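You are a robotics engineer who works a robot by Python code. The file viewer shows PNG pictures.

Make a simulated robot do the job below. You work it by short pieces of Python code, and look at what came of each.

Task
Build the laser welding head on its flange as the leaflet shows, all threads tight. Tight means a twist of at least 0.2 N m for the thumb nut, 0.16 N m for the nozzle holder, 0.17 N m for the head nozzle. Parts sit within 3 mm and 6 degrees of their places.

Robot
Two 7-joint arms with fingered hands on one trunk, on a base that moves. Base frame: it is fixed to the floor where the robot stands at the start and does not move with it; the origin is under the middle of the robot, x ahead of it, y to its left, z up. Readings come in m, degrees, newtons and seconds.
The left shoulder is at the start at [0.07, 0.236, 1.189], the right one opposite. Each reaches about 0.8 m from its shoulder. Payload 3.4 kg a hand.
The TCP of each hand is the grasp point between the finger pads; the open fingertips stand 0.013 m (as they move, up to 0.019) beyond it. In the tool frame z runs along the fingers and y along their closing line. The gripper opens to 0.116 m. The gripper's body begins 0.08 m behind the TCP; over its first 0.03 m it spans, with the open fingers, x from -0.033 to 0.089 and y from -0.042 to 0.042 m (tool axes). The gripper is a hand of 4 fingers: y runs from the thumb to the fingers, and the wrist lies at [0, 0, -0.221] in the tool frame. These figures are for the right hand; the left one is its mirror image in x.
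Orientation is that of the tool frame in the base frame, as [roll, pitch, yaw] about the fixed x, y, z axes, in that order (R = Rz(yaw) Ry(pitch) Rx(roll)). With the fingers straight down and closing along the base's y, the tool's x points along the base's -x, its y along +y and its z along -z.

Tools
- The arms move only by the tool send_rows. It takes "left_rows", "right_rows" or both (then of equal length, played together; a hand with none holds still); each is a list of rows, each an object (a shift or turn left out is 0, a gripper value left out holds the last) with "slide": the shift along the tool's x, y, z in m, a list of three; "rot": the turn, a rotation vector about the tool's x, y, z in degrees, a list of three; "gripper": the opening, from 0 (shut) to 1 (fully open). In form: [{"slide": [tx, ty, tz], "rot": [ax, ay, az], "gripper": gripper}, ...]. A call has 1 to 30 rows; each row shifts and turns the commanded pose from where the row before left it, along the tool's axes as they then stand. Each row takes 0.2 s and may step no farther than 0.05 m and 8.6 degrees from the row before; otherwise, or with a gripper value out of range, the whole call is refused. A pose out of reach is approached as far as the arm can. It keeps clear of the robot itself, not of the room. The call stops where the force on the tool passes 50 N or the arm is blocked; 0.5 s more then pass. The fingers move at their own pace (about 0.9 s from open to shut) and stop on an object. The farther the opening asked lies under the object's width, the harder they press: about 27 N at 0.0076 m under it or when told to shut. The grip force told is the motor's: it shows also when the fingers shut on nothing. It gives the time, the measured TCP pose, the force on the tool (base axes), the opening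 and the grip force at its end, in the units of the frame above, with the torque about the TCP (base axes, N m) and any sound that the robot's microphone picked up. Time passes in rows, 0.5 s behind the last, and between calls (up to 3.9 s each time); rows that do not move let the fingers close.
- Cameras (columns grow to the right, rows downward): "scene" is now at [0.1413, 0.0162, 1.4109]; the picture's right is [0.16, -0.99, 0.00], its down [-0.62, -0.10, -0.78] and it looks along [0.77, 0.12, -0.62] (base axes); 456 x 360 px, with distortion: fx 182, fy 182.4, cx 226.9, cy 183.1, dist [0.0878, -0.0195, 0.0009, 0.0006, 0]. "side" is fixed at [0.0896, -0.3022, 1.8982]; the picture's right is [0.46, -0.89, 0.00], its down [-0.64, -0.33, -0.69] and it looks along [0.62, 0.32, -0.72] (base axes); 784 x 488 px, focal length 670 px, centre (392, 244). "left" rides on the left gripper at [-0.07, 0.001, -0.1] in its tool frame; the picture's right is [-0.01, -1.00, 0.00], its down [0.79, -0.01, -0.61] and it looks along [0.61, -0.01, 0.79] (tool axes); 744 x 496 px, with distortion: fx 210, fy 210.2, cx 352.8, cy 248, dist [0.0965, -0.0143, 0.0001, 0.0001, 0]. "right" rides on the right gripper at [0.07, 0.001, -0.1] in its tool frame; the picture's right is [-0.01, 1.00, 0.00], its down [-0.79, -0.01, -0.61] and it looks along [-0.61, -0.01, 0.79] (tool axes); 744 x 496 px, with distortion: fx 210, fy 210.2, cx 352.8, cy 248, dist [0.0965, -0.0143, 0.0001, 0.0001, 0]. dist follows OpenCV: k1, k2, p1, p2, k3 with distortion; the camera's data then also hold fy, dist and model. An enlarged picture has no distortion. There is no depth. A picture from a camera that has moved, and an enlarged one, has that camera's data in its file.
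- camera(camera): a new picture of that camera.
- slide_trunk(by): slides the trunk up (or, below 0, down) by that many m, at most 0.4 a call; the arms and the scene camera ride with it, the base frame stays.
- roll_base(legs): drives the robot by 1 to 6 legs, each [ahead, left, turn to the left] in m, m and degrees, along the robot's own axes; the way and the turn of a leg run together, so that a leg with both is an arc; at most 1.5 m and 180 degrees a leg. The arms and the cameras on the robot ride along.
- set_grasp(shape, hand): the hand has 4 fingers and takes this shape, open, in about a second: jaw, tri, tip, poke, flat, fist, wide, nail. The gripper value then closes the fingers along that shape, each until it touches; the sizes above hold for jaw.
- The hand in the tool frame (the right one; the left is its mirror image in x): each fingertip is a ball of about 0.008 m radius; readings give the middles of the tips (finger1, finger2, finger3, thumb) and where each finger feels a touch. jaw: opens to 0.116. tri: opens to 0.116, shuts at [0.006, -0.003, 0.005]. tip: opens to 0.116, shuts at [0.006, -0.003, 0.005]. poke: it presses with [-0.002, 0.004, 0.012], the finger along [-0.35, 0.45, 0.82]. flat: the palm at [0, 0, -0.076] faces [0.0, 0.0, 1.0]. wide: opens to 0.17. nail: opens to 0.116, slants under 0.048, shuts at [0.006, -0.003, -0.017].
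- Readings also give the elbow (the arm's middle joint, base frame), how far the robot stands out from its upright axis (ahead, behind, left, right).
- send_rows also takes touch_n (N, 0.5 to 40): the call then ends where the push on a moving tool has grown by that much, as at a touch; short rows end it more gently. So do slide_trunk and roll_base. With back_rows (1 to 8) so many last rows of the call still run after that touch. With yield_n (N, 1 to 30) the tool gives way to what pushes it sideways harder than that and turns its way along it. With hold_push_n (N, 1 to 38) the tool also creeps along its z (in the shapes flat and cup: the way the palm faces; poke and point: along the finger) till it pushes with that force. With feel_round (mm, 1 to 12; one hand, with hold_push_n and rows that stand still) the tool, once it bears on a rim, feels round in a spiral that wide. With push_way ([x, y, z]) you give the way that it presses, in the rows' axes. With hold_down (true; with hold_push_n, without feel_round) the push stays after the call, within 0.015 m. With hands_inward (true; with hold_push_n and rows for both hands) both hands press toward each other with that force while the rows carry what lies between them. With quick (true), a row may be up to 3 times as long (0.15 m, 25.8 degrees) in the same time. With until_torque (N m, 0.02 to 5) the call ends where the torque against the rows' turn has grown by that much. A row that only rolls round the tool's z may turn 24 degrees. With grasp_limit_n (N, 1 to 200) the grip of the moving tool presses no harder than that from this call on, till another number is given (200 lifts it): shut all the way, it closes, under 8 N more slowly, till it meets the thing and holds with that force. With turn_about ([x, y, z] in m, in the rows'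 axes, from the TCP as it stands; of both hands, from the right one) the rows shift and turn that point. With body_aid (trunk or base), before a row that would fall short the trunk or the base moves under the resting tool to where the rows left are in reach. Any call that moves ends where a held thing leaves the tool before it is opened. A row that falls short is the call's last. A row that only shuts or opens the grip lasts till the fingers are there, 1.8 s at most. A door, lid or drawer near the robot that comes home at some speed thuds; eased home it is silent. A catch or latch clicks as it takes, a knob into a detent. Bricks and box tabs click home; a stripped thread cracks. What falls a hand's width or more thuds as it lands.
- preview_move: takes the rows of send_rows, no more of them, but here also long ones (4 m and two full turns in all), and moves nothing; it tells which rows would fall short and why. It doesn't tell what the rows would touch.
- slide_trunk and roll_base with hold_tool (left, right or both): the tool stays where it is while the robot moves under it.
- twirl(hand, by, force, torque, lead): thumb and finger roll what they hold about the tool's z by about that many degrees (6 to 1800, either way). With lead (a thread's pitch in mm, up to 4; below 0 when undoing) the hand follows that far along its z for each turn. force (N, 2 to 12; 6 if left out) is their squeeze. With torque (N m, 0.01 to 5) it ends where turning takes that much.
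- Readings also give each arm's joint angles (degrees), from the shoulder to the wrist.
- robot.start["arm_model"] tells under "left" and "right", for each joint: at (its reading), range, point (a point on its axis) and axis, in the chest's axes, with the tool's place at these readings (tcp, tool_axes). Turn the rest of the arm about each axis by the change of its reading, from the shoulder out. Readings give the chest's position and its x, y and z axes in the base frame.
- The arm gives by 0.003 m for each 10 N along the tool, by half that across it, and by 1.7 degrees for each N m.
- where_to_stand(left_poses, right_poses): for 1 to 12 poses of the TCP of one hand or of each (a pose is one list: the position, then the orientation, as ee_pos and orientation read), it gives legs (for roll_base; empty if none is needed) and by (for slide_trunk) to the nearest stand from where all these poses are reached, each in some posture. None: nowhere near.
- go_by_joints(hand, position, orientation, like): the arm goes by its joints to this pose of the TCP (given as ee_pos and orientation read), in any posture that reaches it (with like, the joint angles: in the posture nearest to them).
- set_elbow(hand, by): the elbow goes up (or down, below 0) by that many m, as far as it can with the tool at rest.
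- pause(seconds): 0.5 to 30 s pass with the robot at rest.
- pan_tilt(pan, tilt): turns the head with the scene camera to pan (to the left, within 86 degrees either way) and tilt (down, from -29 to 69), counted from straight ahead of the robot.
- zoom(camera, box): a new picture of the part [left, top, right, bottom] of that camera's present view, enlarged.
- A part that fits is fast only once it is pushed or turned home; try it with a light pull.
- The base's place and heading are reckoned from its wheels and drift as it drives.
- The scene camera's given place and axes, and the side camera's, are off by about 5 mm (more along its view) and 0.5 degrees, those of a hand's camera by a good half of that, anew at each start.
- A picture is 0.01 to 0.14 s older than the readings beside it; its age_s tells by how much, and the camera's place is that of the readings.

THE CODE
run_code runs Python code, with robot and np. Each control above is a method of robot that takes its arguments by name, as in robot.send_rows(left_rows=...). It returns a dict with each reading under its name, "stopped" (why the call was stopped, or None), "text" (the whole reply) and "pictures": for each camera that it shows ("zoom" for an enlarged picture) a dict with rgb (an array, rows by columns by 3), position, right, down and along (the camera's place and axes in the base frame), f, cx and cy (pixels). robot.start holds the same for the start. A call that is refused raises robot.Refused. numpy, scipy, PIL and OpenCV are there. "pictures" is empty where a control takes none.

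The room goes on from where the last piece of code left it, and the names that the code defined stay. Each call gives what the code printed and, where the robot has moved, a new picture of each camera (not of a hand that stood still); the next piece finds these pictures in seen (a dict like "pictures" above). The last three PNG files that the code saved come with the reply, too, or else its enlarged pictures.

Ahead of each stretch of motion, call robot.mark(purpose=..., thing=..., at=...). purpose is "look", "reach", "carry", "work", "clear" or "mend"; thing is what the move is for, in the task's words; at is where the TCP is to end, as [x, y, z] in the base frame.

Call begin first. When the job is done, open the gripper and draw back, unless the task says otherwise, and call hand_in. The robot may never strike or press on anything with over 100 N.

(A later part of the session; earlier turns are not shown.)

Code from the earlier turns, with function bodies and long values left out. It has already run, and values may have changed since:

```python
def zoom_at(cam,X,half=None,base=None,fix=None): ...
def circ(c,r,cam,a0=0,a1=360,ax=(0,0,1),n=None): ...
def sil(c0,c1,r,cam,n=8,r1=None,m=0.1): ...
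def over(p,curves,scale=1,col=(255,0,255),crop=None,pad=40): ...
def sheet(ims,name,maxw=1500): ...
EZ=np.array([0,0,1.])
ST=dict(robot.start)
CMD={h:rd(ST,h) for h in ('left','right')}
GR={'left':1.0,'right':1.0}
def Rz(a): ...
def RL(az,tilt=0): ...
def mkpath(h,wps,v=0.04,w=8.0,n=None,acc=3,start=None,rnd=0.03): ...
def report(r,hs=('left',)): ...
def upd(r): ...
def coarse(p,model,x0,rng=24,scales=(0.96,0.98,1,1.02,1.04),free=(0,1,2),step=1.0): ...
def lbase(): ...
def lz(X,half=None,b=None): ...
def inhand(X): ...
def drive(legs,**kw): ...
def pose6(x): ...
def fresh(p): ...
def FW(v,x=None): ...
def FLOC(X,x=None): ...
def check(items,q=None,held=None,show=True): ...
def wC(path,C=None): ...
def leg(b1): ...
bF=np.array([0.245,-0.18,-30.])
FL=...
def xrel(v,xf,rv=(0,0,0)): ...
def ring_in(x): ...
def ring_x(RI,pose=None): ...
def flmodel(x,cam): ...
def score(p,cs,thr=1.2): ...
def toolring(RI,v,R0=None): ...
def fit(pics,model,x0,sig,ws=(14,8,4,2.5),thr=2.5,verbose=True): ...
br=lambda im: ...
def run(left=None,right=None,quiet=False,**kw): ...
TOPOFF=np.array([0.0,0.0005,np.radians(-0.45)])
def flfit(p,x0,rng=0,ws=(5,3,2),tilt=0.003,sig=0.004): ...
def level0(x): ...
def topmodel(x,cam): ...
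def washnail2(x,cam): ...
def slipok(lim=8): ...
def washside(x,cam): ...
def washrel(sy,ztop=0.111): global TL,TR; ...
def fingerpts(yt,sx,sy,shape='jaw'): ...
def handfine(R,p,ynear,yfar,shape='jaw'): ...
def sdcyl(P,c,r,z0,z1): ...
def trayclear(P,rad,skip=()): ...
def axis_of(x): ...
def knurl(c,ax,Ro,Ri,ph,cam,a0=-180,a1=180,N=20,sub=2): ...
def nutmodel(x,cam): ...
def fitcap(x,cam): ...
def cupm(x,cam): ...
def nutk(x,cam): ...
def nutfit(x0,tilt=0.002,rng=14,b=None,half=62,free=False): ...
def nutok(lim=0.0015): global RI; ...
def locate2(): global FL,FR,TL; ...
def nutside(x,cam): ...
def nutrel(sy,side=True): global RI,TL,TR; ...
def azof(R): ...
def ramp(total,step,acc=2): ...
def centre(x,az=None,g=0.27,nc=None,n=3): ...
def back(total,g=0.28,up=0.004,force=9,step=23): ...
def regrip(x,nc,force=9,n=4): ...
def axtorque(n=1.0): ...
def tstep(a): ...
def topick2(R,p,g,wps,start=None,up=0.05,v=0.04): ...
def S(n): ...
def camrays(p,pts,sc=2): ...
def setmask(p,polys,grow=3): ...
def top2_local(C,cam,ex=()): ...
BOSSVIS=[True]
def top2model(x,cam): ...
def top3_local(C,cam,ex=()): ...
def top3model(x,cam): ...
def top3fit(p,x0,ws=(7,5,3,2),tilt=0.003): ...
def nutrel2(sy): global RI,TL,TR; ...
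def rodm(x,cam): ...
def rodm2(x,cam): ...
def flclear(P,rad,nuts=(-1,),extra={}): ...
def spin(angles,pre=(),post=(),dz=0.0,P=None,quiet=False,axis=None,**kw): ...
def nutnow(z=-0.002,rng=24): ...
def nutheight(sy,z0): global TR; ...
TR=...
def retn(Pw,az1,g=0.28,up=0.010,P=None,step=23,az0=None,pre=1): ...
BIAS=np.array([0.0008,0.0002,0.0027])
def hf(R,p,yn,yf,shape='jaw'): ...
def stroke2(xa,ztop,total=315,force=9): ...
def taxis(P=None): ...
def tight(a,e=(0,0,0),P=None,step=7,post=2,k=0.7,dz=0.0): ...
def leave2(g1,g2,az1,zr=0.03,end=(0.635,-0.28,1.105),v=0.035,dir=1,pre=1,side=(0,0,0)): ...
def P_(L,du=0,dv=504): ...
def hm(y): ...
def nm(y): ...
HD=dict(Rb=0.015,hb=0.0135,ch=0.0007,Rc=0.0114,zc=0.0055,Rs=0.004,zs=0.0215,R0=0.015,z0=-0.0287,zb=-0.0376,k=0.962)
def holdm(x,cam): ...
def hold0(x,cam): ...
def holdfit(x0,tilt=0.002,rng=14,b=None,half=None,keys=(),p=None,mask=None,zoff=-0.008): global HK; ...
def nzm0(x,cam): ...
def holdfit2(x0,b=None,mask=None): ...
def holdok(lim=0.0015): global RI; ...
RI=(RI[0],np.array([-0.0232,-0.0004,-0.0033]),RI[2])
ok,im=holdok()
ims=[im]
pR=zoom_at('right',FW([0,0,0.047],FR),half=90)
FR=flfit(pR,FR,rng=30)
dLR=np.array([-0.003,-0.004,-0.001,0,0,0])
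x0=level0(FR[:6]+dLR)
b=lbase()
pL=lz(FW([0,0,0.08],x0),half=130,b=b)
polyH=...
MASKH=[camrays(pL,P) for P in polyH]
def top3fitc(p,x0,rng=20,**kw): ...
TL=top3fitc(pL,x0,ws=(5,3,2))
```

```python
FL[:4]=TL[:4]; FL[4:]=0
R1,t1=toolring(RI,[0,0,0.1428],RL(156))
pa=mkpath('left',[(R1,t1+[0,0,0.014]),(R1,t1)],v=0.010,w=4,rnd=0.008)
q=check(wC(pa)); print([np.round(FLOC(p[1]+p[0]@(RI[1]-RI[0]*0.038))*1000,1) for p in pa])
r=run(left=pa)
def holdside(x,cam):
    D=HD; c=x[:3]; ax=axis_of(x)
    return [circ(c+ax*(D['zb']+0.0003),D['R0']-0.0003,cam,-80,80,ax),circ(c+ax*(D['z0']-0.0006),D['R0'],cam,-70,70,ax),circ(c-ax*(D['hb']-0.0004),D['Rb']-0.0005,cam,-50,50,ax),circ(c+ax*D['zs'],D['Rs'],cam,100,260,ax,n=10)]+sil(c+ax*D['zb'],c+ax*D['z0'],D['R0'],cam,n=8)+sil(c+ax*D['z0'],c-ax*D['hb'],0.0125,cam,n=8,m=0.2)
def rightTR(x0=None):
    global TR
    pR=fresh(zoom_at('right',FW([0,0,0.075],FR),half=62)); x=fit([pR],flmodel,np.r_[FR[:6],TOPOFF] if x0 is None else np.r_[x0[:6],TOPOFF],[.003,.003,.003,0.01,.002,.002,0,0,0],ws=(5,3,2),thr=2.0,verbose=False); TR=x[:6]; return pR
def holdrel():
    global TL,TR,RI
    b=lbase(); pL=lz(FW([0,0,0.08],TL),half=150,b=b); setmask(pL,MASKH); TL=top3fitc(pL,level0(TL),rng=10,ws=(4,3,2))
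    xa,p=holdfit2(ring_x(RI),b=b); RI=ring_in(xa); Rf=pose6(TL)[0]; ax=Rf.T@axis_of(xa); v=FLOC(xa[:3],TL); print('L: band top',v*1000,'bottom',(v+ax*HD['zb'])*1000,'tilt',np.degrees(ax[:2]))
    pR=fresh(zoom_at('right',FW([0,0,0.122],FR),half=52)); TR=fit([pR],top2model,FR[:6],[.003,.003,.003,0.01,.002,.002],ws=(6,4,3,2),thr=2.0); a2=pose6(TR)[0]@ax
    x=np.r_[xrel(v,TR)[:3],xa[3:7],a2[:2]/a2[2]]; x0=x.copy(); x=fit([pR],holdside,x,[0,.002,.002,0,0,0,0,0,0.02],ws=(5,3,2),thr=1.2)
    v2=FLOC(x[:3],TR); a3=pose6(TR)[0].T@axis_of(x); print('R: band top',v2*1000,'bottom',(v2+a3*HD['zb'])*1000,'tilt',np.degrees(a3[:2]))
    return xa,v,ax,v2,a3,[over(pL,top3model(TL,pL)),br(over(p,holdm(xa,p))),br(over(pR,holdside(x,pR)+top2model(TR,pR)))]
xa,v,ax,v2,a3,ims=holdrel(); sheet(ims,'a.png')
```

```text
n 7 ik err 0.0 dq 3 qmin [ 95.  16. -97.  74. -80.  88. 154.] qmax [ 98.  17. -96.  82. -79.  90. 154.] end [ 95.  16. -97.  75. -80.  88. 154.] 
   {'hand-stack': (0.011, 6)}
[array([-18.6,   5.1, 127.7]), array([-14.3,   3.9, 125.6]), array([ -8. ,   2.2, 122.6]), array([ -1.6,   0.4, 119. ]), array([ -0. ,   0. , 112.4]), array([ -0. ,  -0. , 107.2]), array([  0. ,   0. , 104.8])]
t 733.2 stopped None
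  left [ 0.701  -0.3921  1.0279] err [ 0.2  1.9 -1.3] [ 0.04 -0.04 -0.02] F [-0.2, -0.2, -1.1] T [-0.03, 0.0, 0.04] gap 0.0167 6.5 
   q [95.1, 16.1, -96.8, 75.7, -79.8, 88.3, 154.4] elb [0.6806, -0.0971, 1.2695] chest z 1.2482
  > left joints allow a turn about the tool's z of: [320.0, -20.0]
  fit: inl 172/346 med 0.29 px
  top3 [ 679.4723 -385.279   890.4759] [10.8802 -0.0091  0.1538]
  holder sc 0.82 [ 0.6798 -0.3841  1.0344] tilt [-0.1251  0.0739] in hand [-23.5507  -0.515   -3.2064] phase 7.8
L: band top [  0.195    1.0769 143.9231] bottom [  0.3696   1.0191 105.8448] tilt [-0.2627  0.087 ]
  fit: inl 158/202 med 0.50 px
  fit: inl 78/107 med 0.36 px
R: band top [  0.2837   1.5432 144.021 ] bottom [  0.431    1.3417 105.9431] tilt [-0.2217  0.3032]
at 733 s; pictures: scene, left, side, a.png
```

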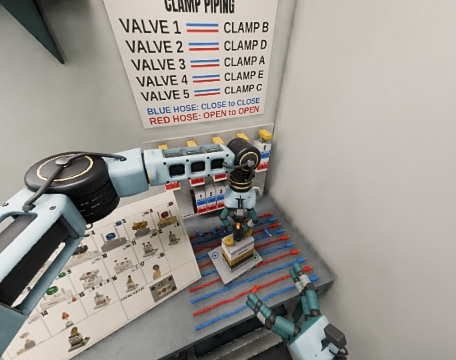

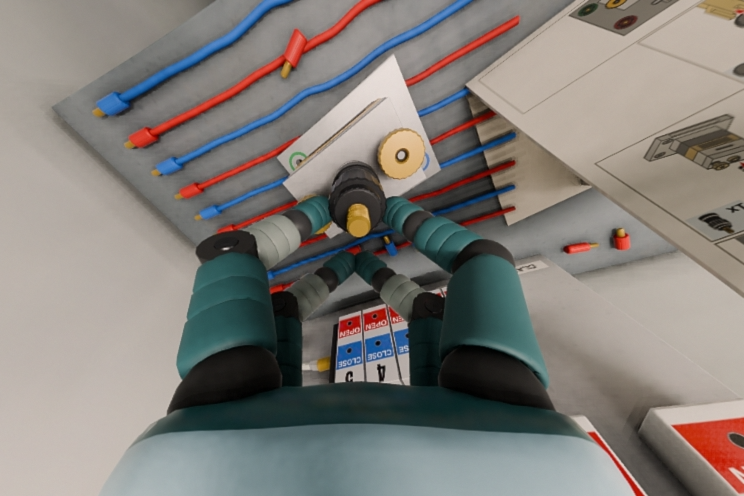

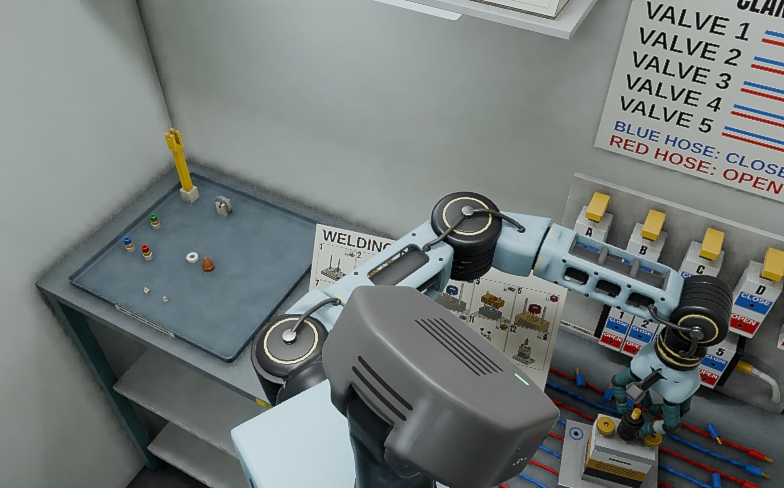

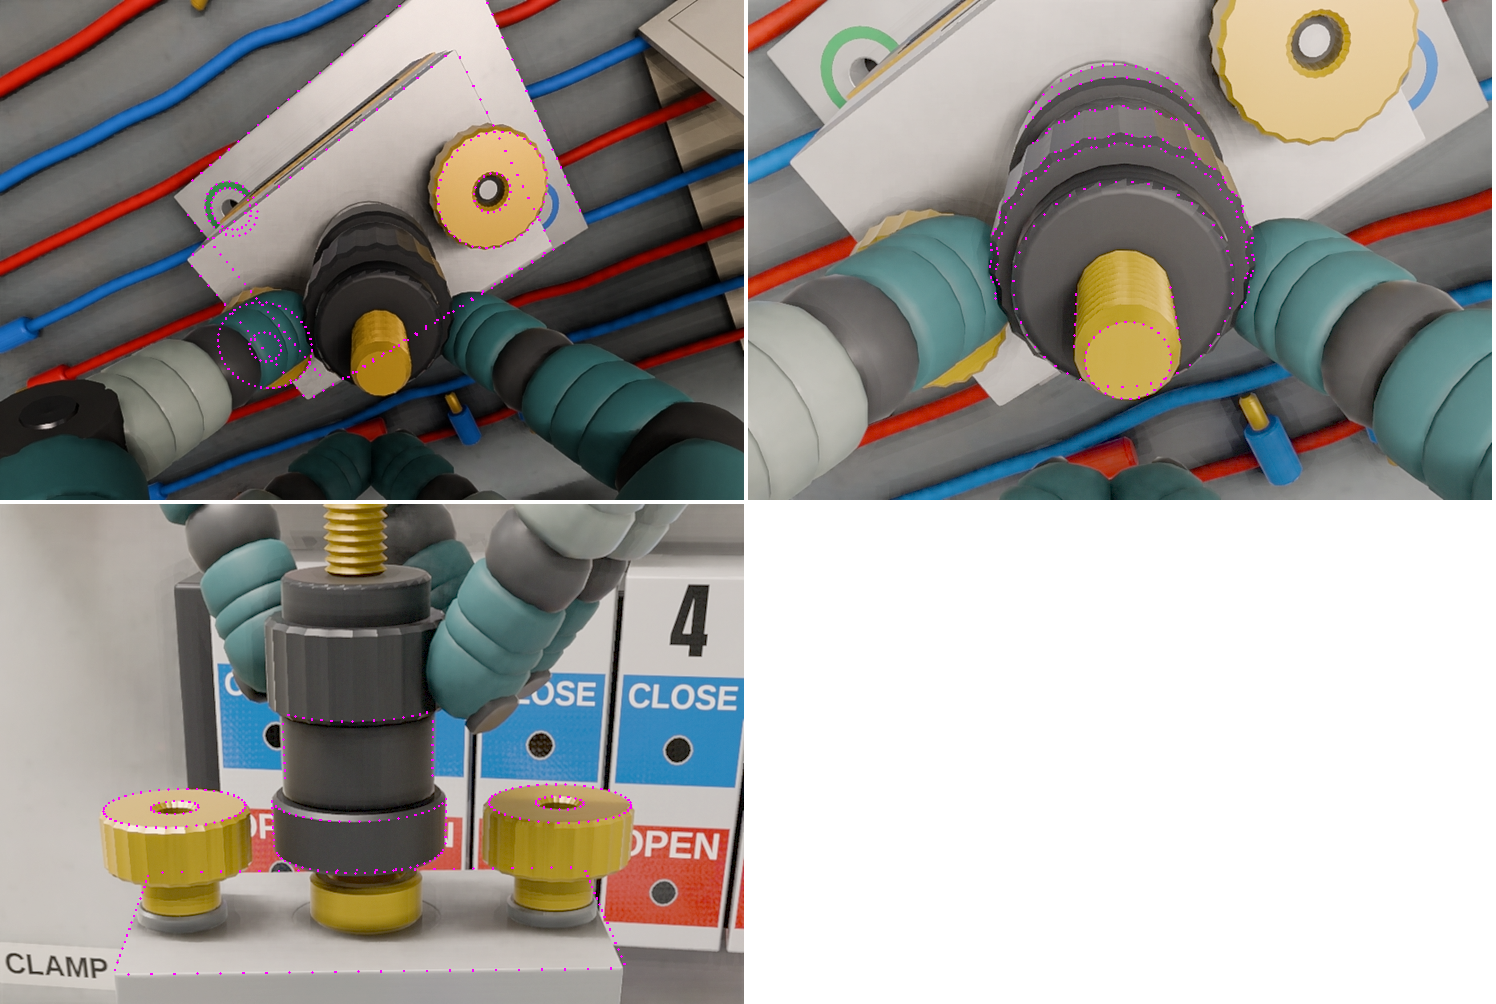

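```python
R1,t1=CMD['left']; c=-Rz(np.degrees(TL[3]))@np.array([0.00015,0.0011,0])*0.85
pa=mkpath('left',[(R1,t1+c-EZ*0.002),(R1,t1+c-EZ*0.0095)],v=0.002,acc=1,rnd=0.001)
print(len(pa))
r=run(left=pa,touch_n=2.5)
print(r.get('left_touch'))
xa,v,ax,v2,a3,ims=holdrel(); sheet(ims,'a.png')
```

```text
6
t 735.3 stopped stopped in row 6 (left hand): the force on the tool changed by as much as was asked; the commanded pose now lies on the row's line, as far along as the tool got
  left [ 0.7009 -0.3938  1.0209] err [ 0.   1.1 -0.6] [ 0.04 -0.04 -0.12] F [1.4, 0.5, 0.4] T [0.0, -0.01, -0.01] gap 0.0167 6.8 
   q [94.3, 15.6, -97.2, 75.2, -80.3, 87.6, 154.3] elb [0.6786, -0.1022, 1.2654] chest z 1.2481
  > left joints allow a turn about the tool's z of: [320.0, -20.0]
  > stopped in row 6 (left hand): the force on the tool changed by as much as was asked; the commanded pose now lies on the row's line, as far along as the tool got
[[-0.0199, 0.0139, 0.0038], None, None, [-0.0206, -0.0152, 0.0056]]
  fit: inl 170/346 med 0.35 px
  top3 [ 679.9596 -384.9082  891.1724] [11.0276  0.0379  0.1317]
  holder sc 0.81 [ 0.6799 -0.3849  1.027 ] tilt [-0.1387 -0.0834] in hand [-23.5771  -0.6744  -3.4757] phase 8.0
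L: band top [ -0.3187   0.1141 135.8372] bottom [-0.1302  0.1258 97.7589] tilt [-0.2837 -0.0175]
  fit: inl 153/202 med 0.51 px
  fit: inl 74/107 med 0.41 px
R: band top [ -0.299    0.2216 135.7156] bottom [-0.0908  0.339  97.6376] tilt [-0.3133 -0.1766]
at 735 s; pictures: scene, left, side, a.png
```

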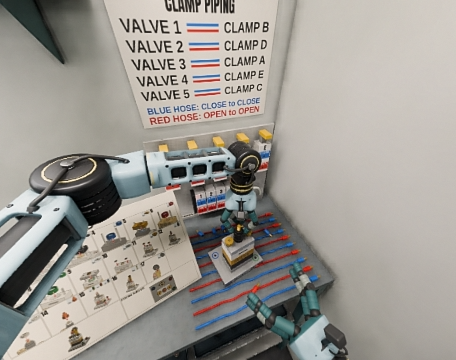

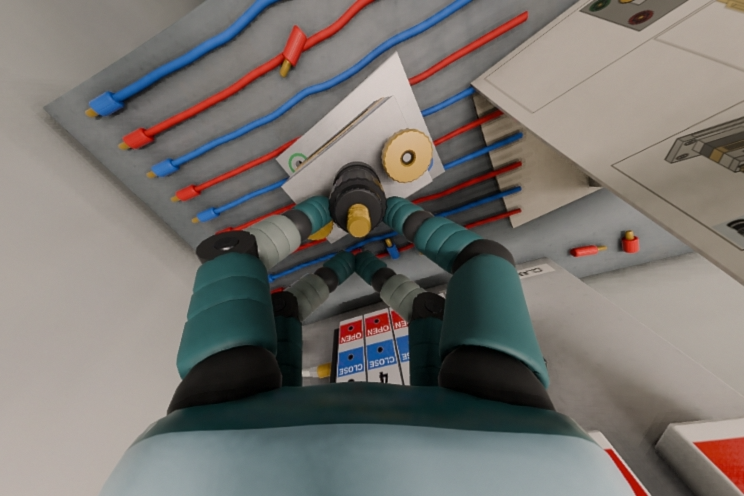

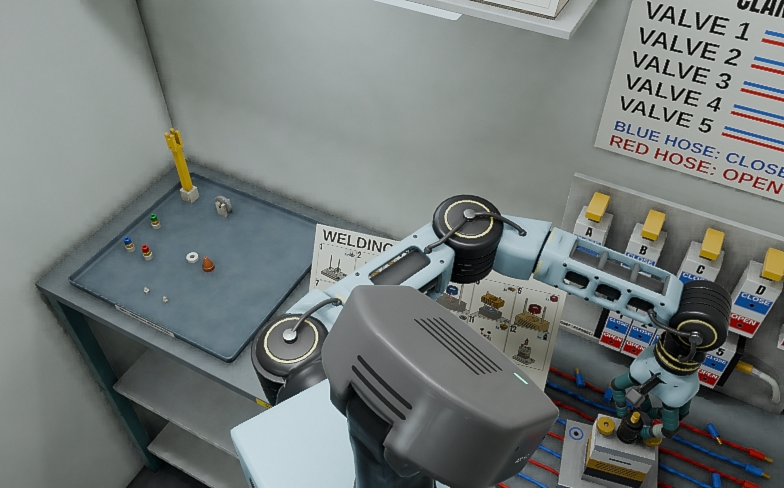

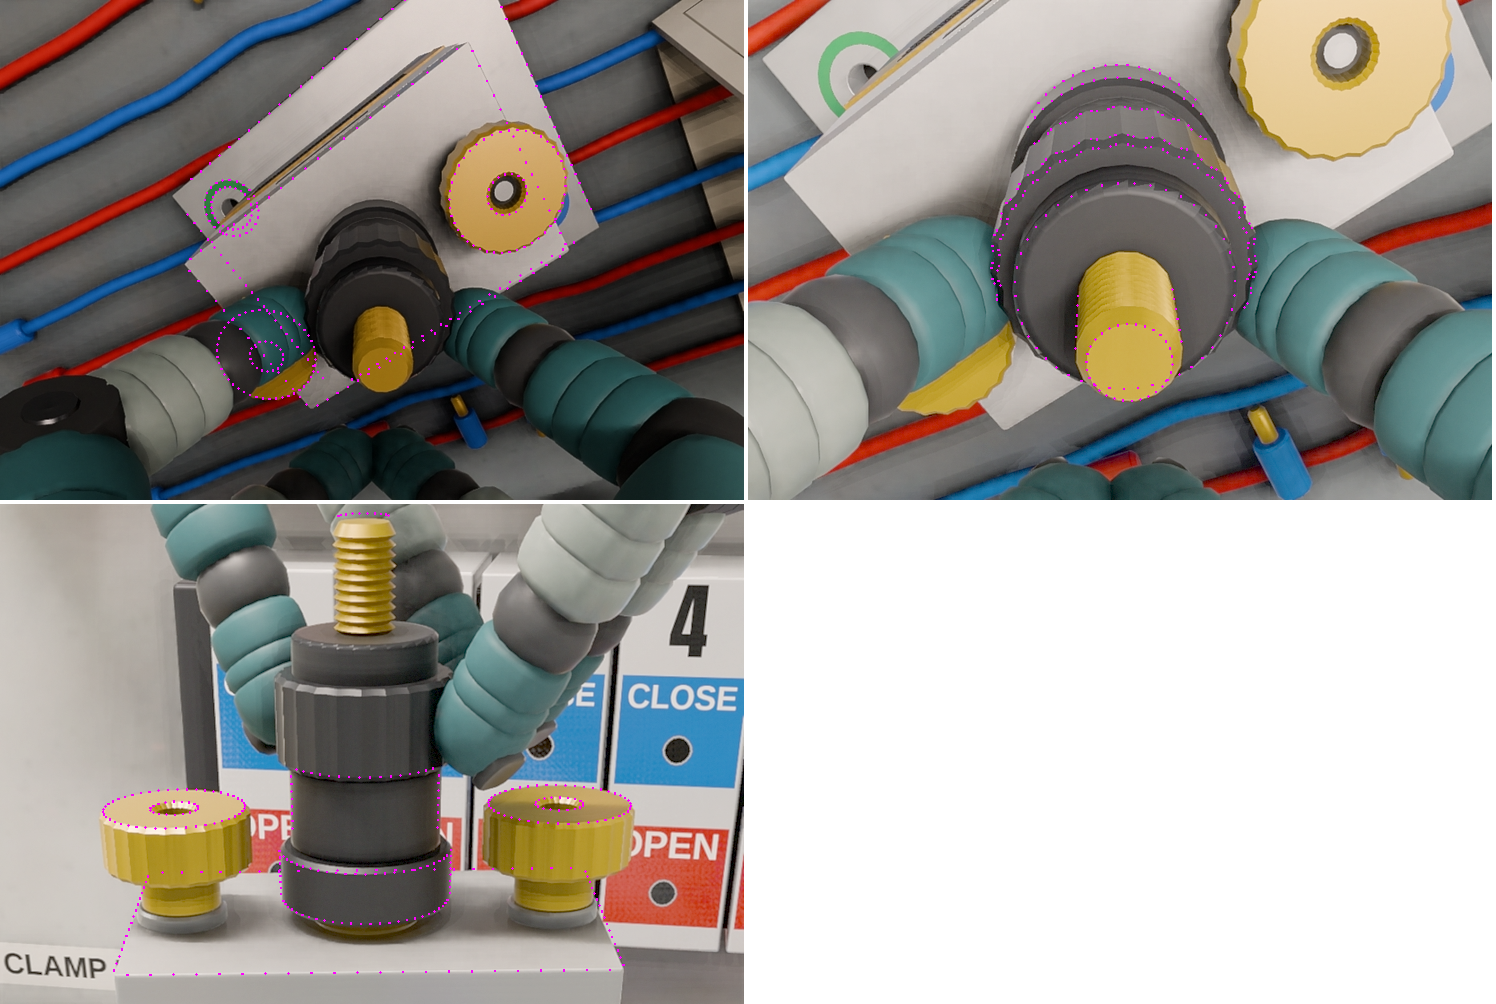

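```python
def holdheight(z0):
    global TR
    pR=fresh(zoom_at('right',FW([0,0,0.122],FR),half=52)); TR=fit([pR],top2model,TR,[.002,.002,.002,0.005,.001,.001],ws=(4,3,2),thr=2.0,verbose=False)
    x=np.r_[xrel([0,0,z0],TR)[:3],0.015,0,0,0,0,0]; x=coarse(pR,holdside,x,rng=10,scales=(1,),free=(1,2)); x=fit([pR],holdside,x,[0,.002,.002,0,0,0,0,0,0.01],ws=(3,2),thr=1.2)
    v=FLOC(x[:3],TR); print('R: band top',v*1000,'bottom %.2f'%((v[2]+HD['zb'])*1000),'tilt %.2f'%np.degrees(x[8])); return v[2],br(over(pR,holdside(x,pR)+top2model(TR,pR)))
R,t=CMD['left']; A=-R.T@EZ; Ph=RI[1]+BIAS+A*0.005; print(A,Ph)
sim=[(Rz(-a)@R,t+R@Ph-Rz(-a)@R@Ph-EZ*0.0016*a/312,0) for a in np.linspace(0,312,27)]
q=check(wC(sim)); print(min(min(flclear(*hf(R_,p_,[0.021],[0.008]),nuts=(1,-1))[k] for k in ('nut1','nut-1')) for R_,p_,g in sim))
robot.mark(purpose='work',thing='nozzle holder',at=[float(a) for a in t])
r,tot=spin(ramp(312,13.5,acc=2),pre=[(0.0004,None)],dz=0.0011,P=Ph,axis=A,quick=True,until_torque=0.14)
TURNH=[tot]
zh,im=holdheight(0.1347); xb,p=holdfit2(ring_x(RI)); sheet([im,br(over(p,holdm(xb,p)))],'a.png')
```

```text
[0.0858 0.0043 0.9963] [-0.0223 -0.0005  0.0042]
n 27 ik err 0.0 dq 14 qmin [  91.   11.  -97.   72.  -91.   81. -157.] qmax [ 95.  29. -93.  99. -80.  90. 153.] end [  91.   23.  -93.   83.  -84.   86. -157.] 
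   {'hand-stack': (0.001, 24)}
1.7
t 741.3 stopped None
  left [ 0.7011 -0.3755  1.02  ] err [-0.1  1.  -0. ] [ 0.06  0.   -0.12] F [1.6, 1.9, -1.8] T [0.02, -0.05, 0.0] gap 0.0164 6.5 
   q [90.3, 23.4, -91.7, 84.2, -85.1, 86.6, -156.0] elb [0.688, -0.064, 1.2511] chest z 1.2503
  > left joints allow a turn about the tool's z of: [10.0, -330.0]
  turned 312.0 az -156.0 axis torque 0.026 [[-0.0208, 0.0136, 0.0043], None, None, [-0.0195, -0.0151, 0.0038]]
  fit: inl 73/107 med 0.52 px
R: band top [  0.0807   0.4303 134.262 ] bottom 96.18 tilt 0.13
  holder sc 0.80 [ 0.679  -0.3857  1.0246] tilt [-0.044  -0.2027] in hand [-24.3527  -0.6484  -2.5146] phase 12.3
at 741 s; pictures: scene, left, side, a.png
```

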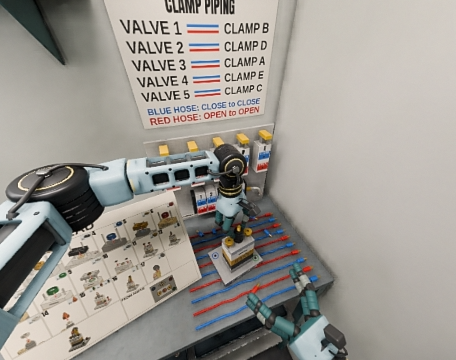

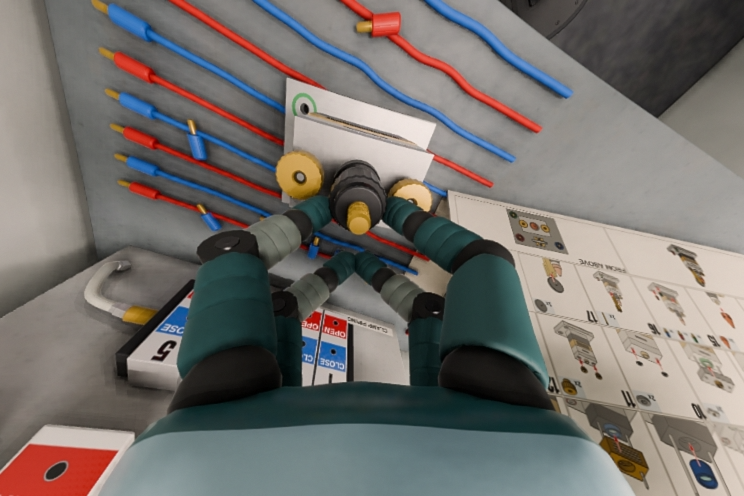

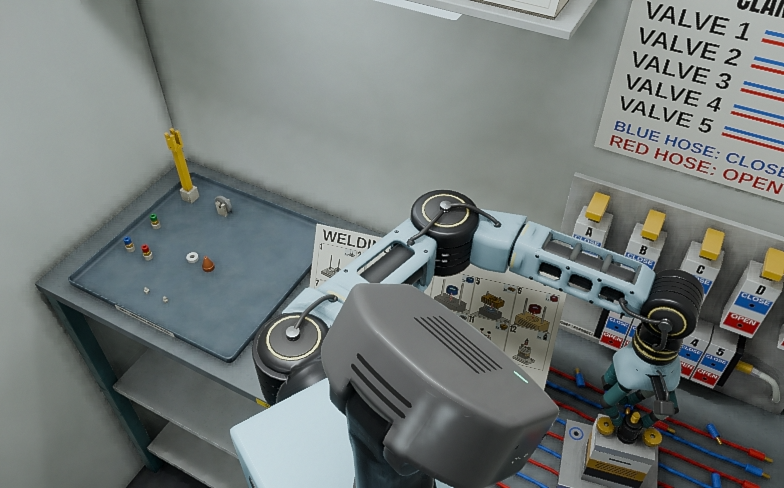

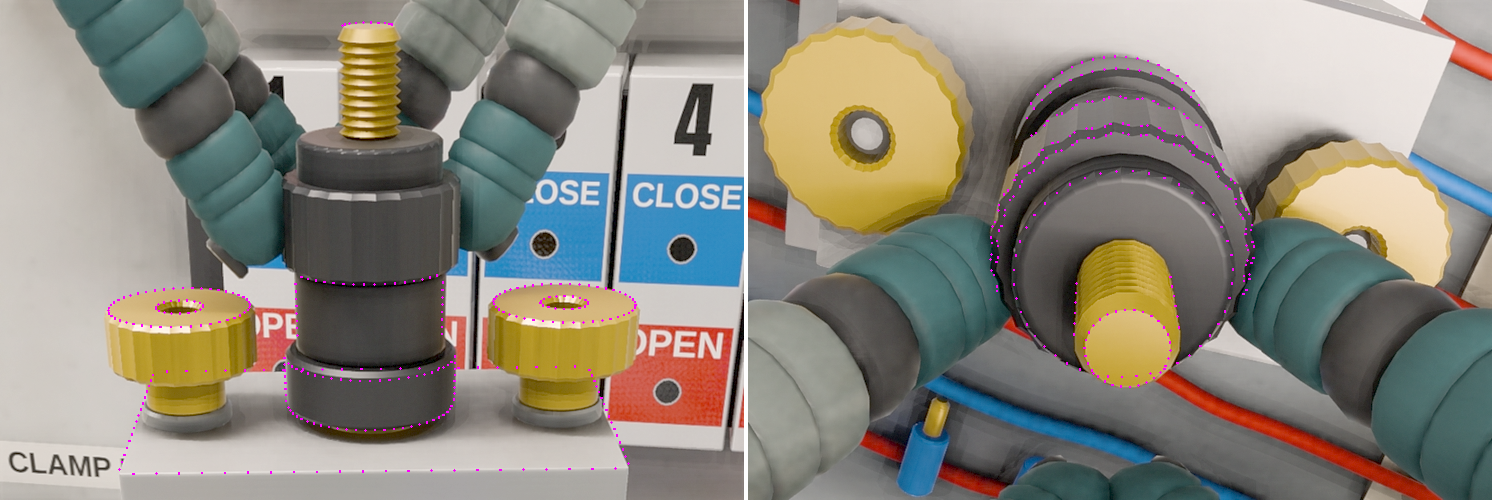

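```python
PN=np.array([-0.0196,-0.0001,0.003]); NH=np.array([-0.0204,-0.0003,-0.003])
def hretn(xb,az1,nz=-0.003,up=0.003,g=0.34,corr=np.zeros(3)):
    R,t=CMD['left']; Pw=xb[:3]+R@np.array([0.0008,0.0002,0])-EZ*(PN[2]-nz)+corr
    pa=retn(Pw,az1,g=g,up=up); return run(left=pa,quick=True,quiet=True)
def hnow(z=-0.003,rng=24): return holdfit(np.r_[CMD['left'][1]+CMD['left'][0]@np.array([-0.0204,0,z]),0.015,0,0,0,0,0],tilt=0.003,rng=rng)
r=hretn(xb,160); report(r)
xa,p=hnow(); ims=[br(over(p,holdm(xa,p)))]
zh,im=holdheight(0.1342); ims.append(im)
if not r['stopped'] and np.linalg.norm(inhand(xa[:3])-NH)<0.004:
    regrip(xa,NH,force=10,n=5); print(ST['left_gripper_force'],ST['left_touch'])
    r,tot=spin(ramp(318,13.5,acc=2),dz=0.0013,quick=True,until_torque=0.12); TURNH.append(tot)
    zh,im=holdheight(0.1329); xb,p=hnow(); ims+=[br(over(p,holdm(xb,p))),im]
sheet(ims,'a.png')
```

```text
t 746.2 stopped None
  left [ 0.6973 -0.3925  1.0225] err [-0.9 -0.1  1. ] [ 0.07  0.19 -0.2 ] F [-0.5, 0.5, -0.1] T [-0.01, 0.04, 0.01] gap 0.0402 0.1 
   q [101.2, 17.2, -106.1, 82.5, -77.5, 79.0, 161.9] elb [0.6811, -0.0887, 1.2979] chest z 1.2515
  > left joints allow a turn about the tool's z of: [330.0, -10.0]
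  holder sc 0.77 [ 0.6804 -0.3853  1.0245] tilt [-0.3554 -0.0645] in hand [-19.171   -0.5586  -2.9591] phase 13.9
  fit: inl 66/107 med 0.49 px
R: band top [  0.0657   0.3404 134.709 ] bottom 96.63 tilt -0.03
  regrip shift [ 1.229  -0.2586  0.0409]
9.9 [[-0.0191, 0.0151, 0.0047], None, None, [-0.0178, -0.0148, 0.0041]]
t 754.4 stopped None
  left [ 0.6978 -0.3771  1.0206] err [-1.2  1.4  0.4] [ 0.28  0.11 -0.2 ] F [0.0, 0.8, 1.7] T [-0.04, 0.06, -0.01] gap 0.016 9.9 
   q [92.9, 21.5, -95.0, 85.7, -87.0, 86.4, -154.7] elb [0.6863, -0.0734, 1.2635] chest z 1.2498
  > left joints allow a turn about the tool's z of: [10.0, -330.0]
  turned 318.0 az -158.0 axis torque 0.005 [[-0.0185, 0.0139, 0.004], None, None, [-0.0179, -0.0148, 0.0052]]
  fit: inl 74/107 med 0.45 px
R: band top [  0.0459   0.237  133.8563] bottom 95.78 tilt -0.08
  holder sc 0.78 [ 0.6801 -0.3852  1.0238] tilt [-0.1854 -0.0808] in hand [-20.0608  -0.7919  -3.6086] phase 11.1
at 754 s; pictures: scene, left, side, a.png
```

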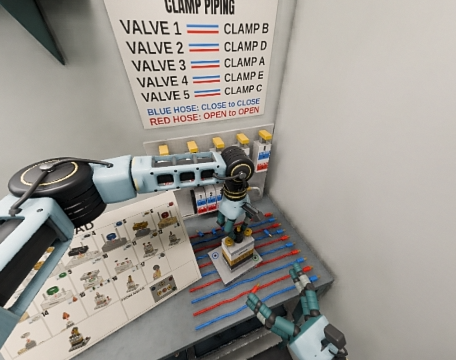

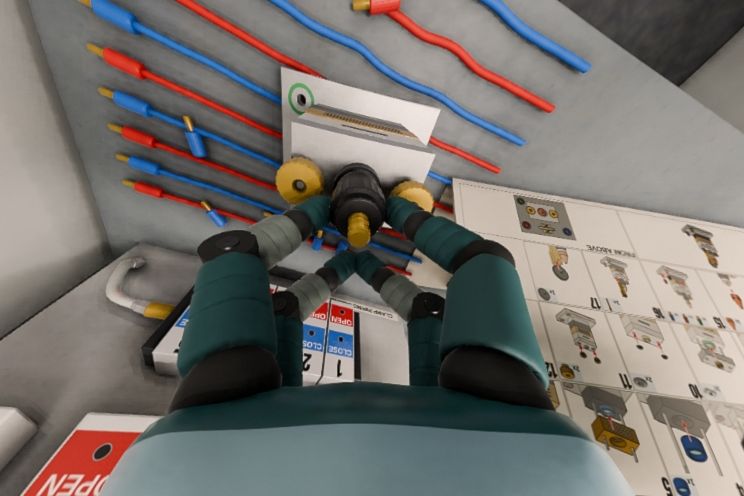

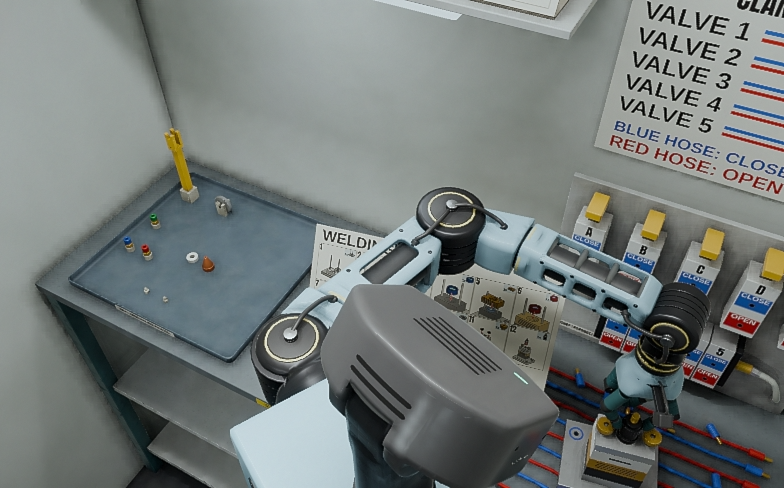

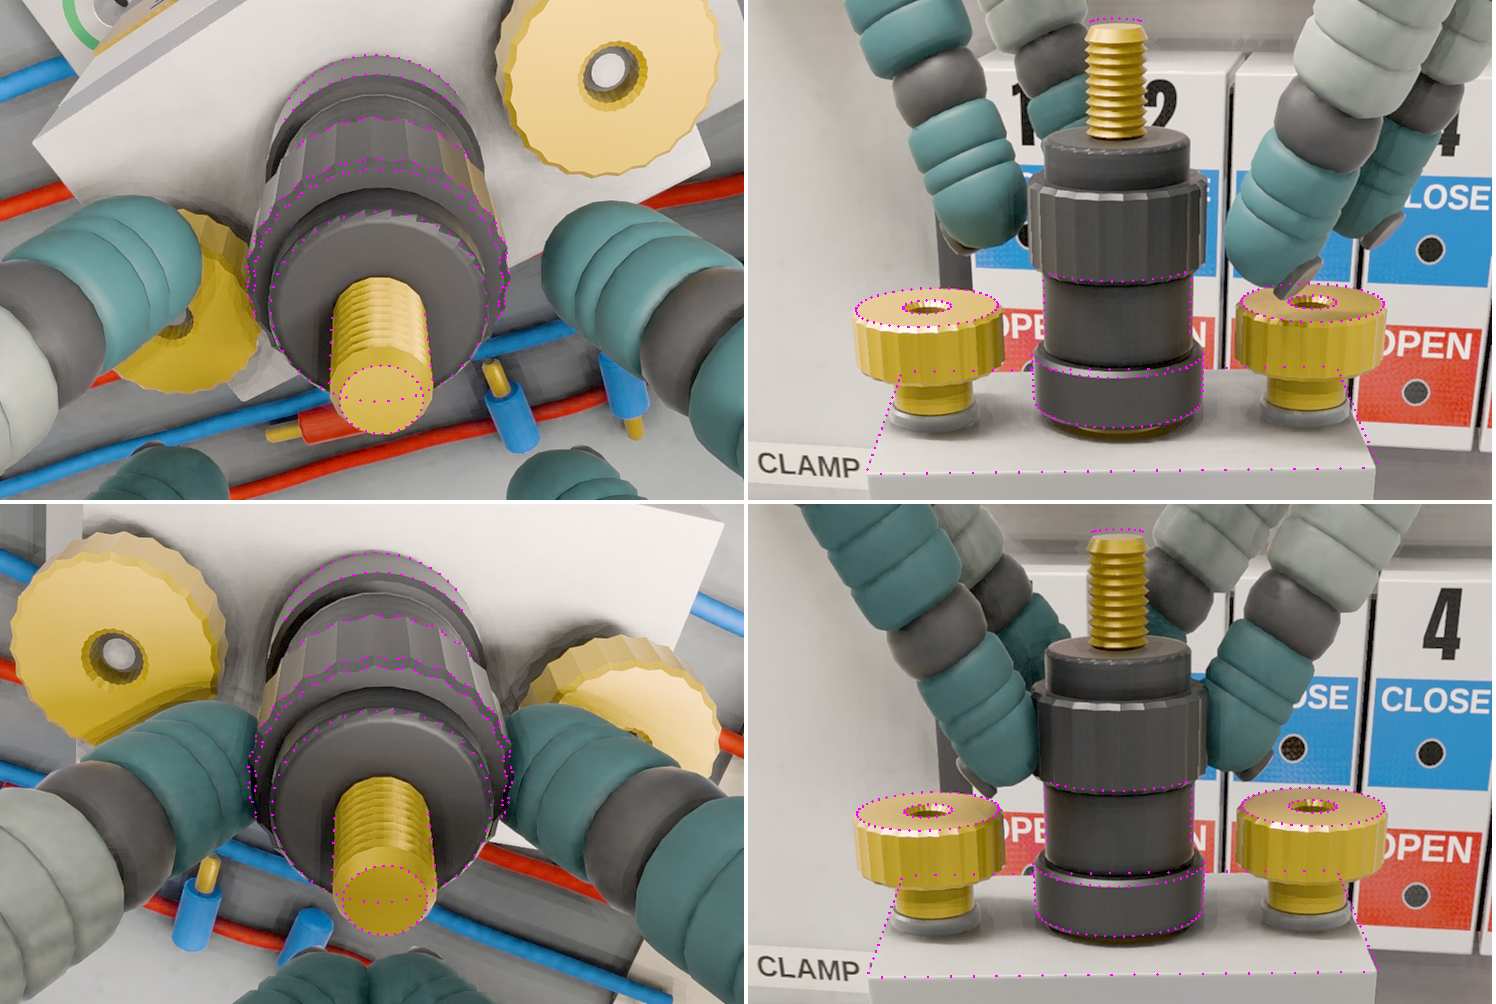

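```python
ims=[]
for k in range(2):
    r=hretn(xb,161)
    xa,p=hnow()
    if r['stopped'] or np.linalg.norm(inhand(xa[:3])-NH)>0.004: print('check'); break
    regrip(xa,NH,force=10,n=5)
    r,tot=spin(ramp(320,13.5,acc=2),dz=0.0009,quick=True,until_torque=0.12); TURNH.append(tot)
    zh,im=holdheight(zh-0.0009); xb,p=hnow(); ims+=[br(over(p,holdm(xb,p))),im]
    if r['stopped'] or taxis()>0.07: break
print(TURNH,sum(TURNH)); sheet(ims,'a.png')
```

```text
holder sc 0.77 [ 0.6801 -0.3838  1.0252] tilt [-0.2985  0.0542] in hand [-20.8402  -1.0558  -4.3742] phase 11.0
  regrip shift [-0.4402 -0.7558 -1.3742]
t 767.4 stopped None
  left [ 0.6986 -0.3768  1.0208] err [-0.6  0.7 -0.2] [0.19 0.07 0.1 ] F [0.1, -0.4, 0.5] T [-0.01, -0.02, 0.03] gap 0.0174 6.0 
   q [93.0, 21.7, -94.9, 86.2, -87.0, 86.5, -155.0] elb [0.6883, -0.0744, 1.264] chest z 1.2502
  > left joints allow a turn about the tool's z of: [10.0, -330.0]
  turned 320.0 az -159.0 axis torque 0.022 [[-0.0184, 0.015, 0.0049], None, None, [-0.02, -0.0142, 0.0049]]
  fit: inl 52/107 med 0.45 px
R: band top [  0.0824   0.4373 131.9452] bottom 93.87 tilt 0.04
  holder sc 0.81 [ 0.6803 -0.3848  1.0235] tilt [-0.1491 -0.0765] in hand [-20.2128   0.0088  -2.5172] phase 14.1
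  holder sc 0.81 [ 0.6812 -0.3846  1.0227] tilt [-0.4038 -0.0828] in hand [-19.5495  -0.1704  -2.1276] phase 14.1
  regrip shift [0.8505 0.1296 0.8724]
t 778.3 stopped stopped in row 14 (left hand): the torque grew by the amount asked; the commanded pose is now the measured one
  left [ 0.6609 -0.3846  1.02  ] err [-1.3 -0.9  0.6] [ 0.09 -0.21  0.  ] F [1.3, 0.3, 0.5] T [-0.02, -0.03, 0.12] gap 0.0171 10.0 
   q [96.4, 19.6, -99.2, 91.1, -84.3, 83.0, 6.8] elb [0.6836, -0.0801, 1.2794] chest z 1.2516
  > left joints allow a turn about the tool's z of: [180.0, -190.0]
  > stopped in row 14 (left hand): the torque grew by the amount asked; the commanded pose is now the measured one
  turned 164.4 az -3.4 axis torque 0.112 [[-0.0194, 0.0151, 0.0041], None, None, [-0.0176, -0.0136, 0.0045]]
  fit: inl 65/107 med 0.50 px
R: band top [  0.064    0.3452 132.4407] bottom 94.36 tilt 0.35
  holder sc 0.76 [ 0.6805 -0.3845  1.022 ] tilt [0.3117 0.2881] in hand [-18.3587   0.3621  -2.6758] phase 3.2
[np.float64(312.0), np.float64(318.0), np.float64(320.00000000000006), np.float64(164.4)] 1114.4
at 778 s; pictures: scene, left, side, a.png
```

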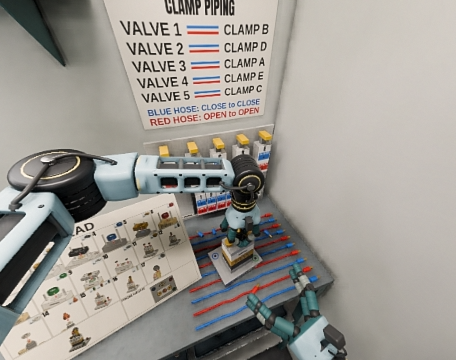

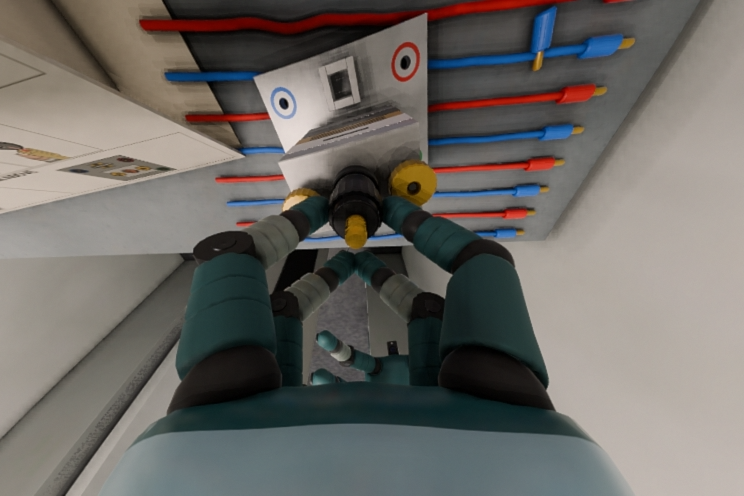

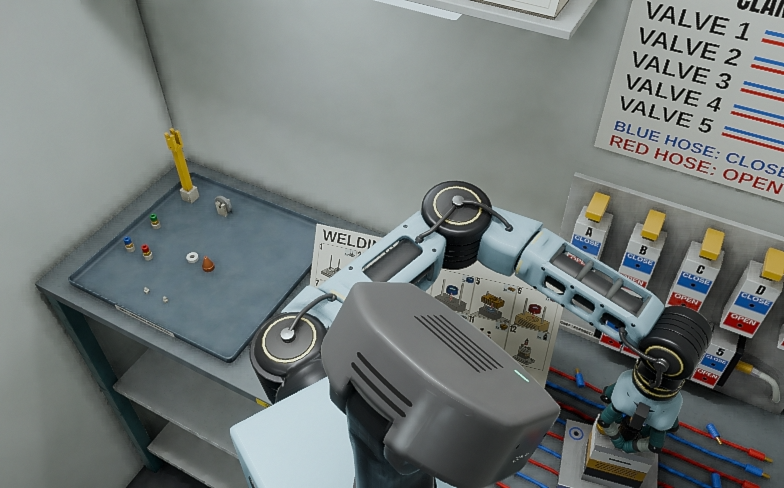

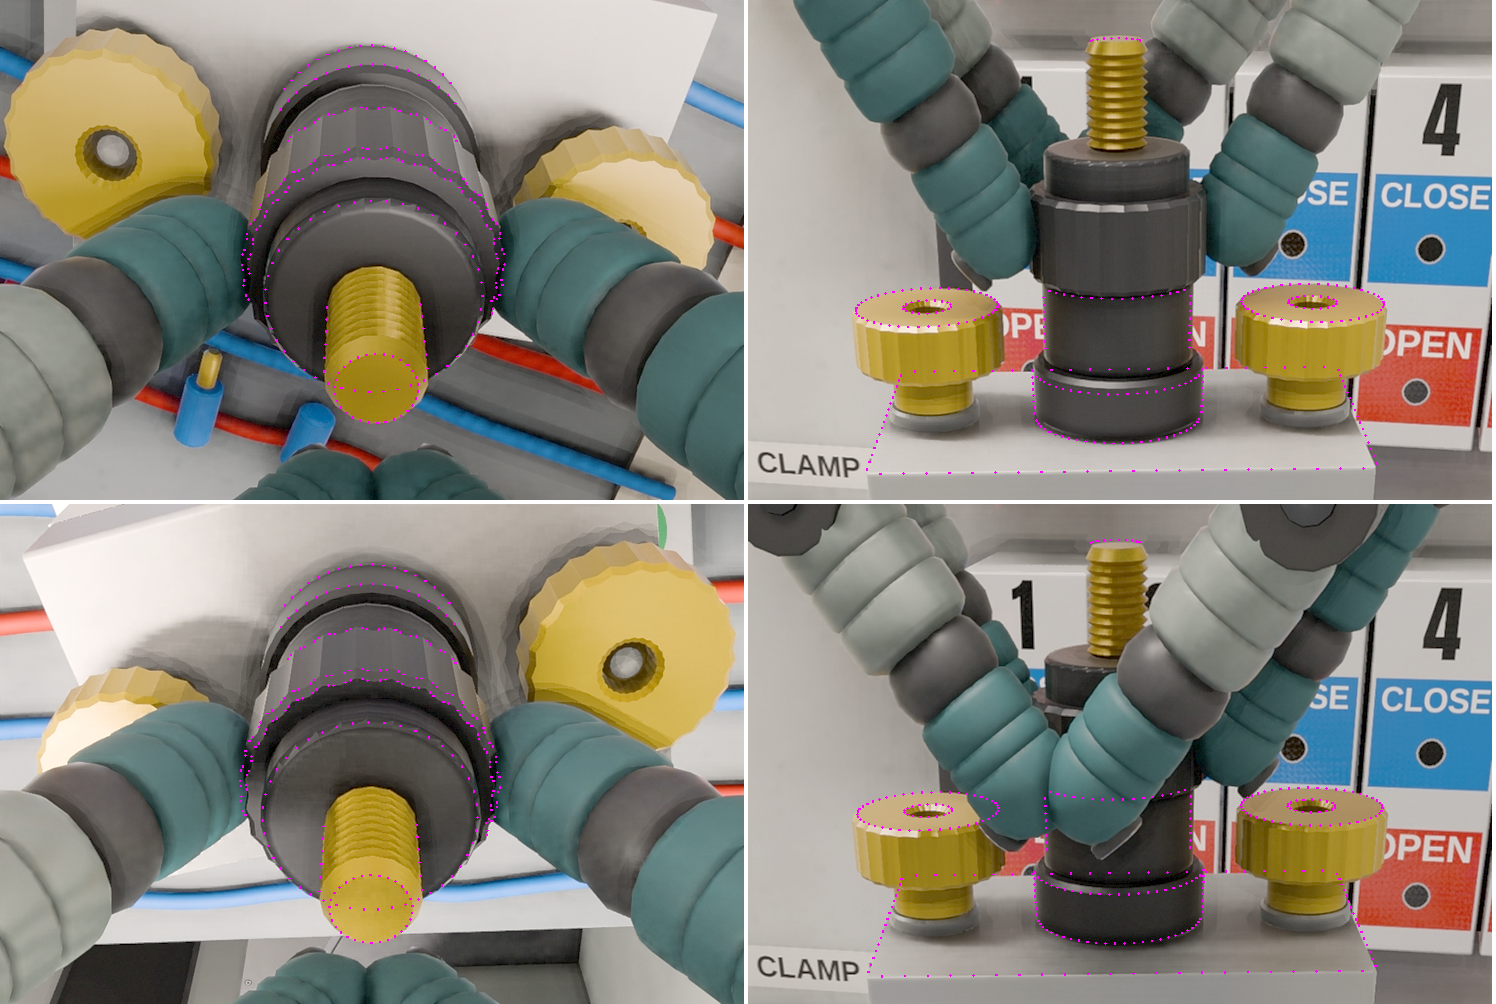

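```python
def tight(a,e=(0,0,0),P=None,step=7,post=2,k=0.7,dz=0.0,**kw):
    P=PN if P is None else P; R,t=CMD['left']; Pw=t+R@P; n=int(np.ceil(a/step)); path=[]
    for i in range(1,n+1):
        Ra=Rz(-a*i/n)@R; path.append((Ra,Pw+R@np.array(e)*k*min(1,i/2)-EZ*dz*i/n-Ra@P,GR['left']))
    r=run(left=path+[path[-1]]*post,quiet=True,**kw)
    print('  az %.0f'%azof(CMD['left'][0]),'F',r['left_force'],'T',r['left_wrist_torque'],'axis %.3f'%taxis(P),'grip',r['left_gripper_force'],r['left_touch'],[l for l in r['text'].split('\n') if 'heard' in l]); return r
def tmean(n=4):
    v=[taxis()]
    for i in range(n): upd(robot.pause(seconds=0.5)); v.append(taxis())
    print('  torque mean %.3f'%np.mean(v),np.round(v,3)); return np.mean(v)
e=inhand(xb[:3])-NH; e[2]=0
r=tight(28,e,grasp_limit_n=17); TURNH.append(28)
xb,p=hnow(); ims=[br(over(p,holdm(xb,p)))]
if taxis()<0.2:
    e=inhand(xb[:3])-NH; e[2]=0
    r=tight(21,e*0.6); TURNH.append(21); xb,p=hnow(); ims+=[br(over(p,holdm(xb,p)))]
sheet(ims,'a.png')
```

```text
az -31 F [4.7, -3.4, 0.6] T [-0.03, -0.03, 0.12] axis 0.121 grip 17.3 [[-0.0177, 0.0153, 0.0045], None, None, [-0.0201, -0.0138, 0.0036]] []
  holder sc 0.73 [ 0.6792 -0.3829  1.0224] tilt [0.566  0.1231] in hand [-17.8443   0.6255  -3.0903] phase 6.9
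  az -52 F [-3.5, 3.1, 2.4] T [-0.06, 0.0, 0.08] axis 0.093 grip 17.5 [[-0.0196, 0.0145, 0.004], None, None, [-0.0192, -0.0142, 0.0042]] []
  holder sc 0.42 [ 0.6821 -0.3863  1.0229] tilt [0.1634 0.2142] in hand [-23.2754   0.1641  -3.5066] phase 5.1
at 782 s; pictures: scene, left, side, a.png
```

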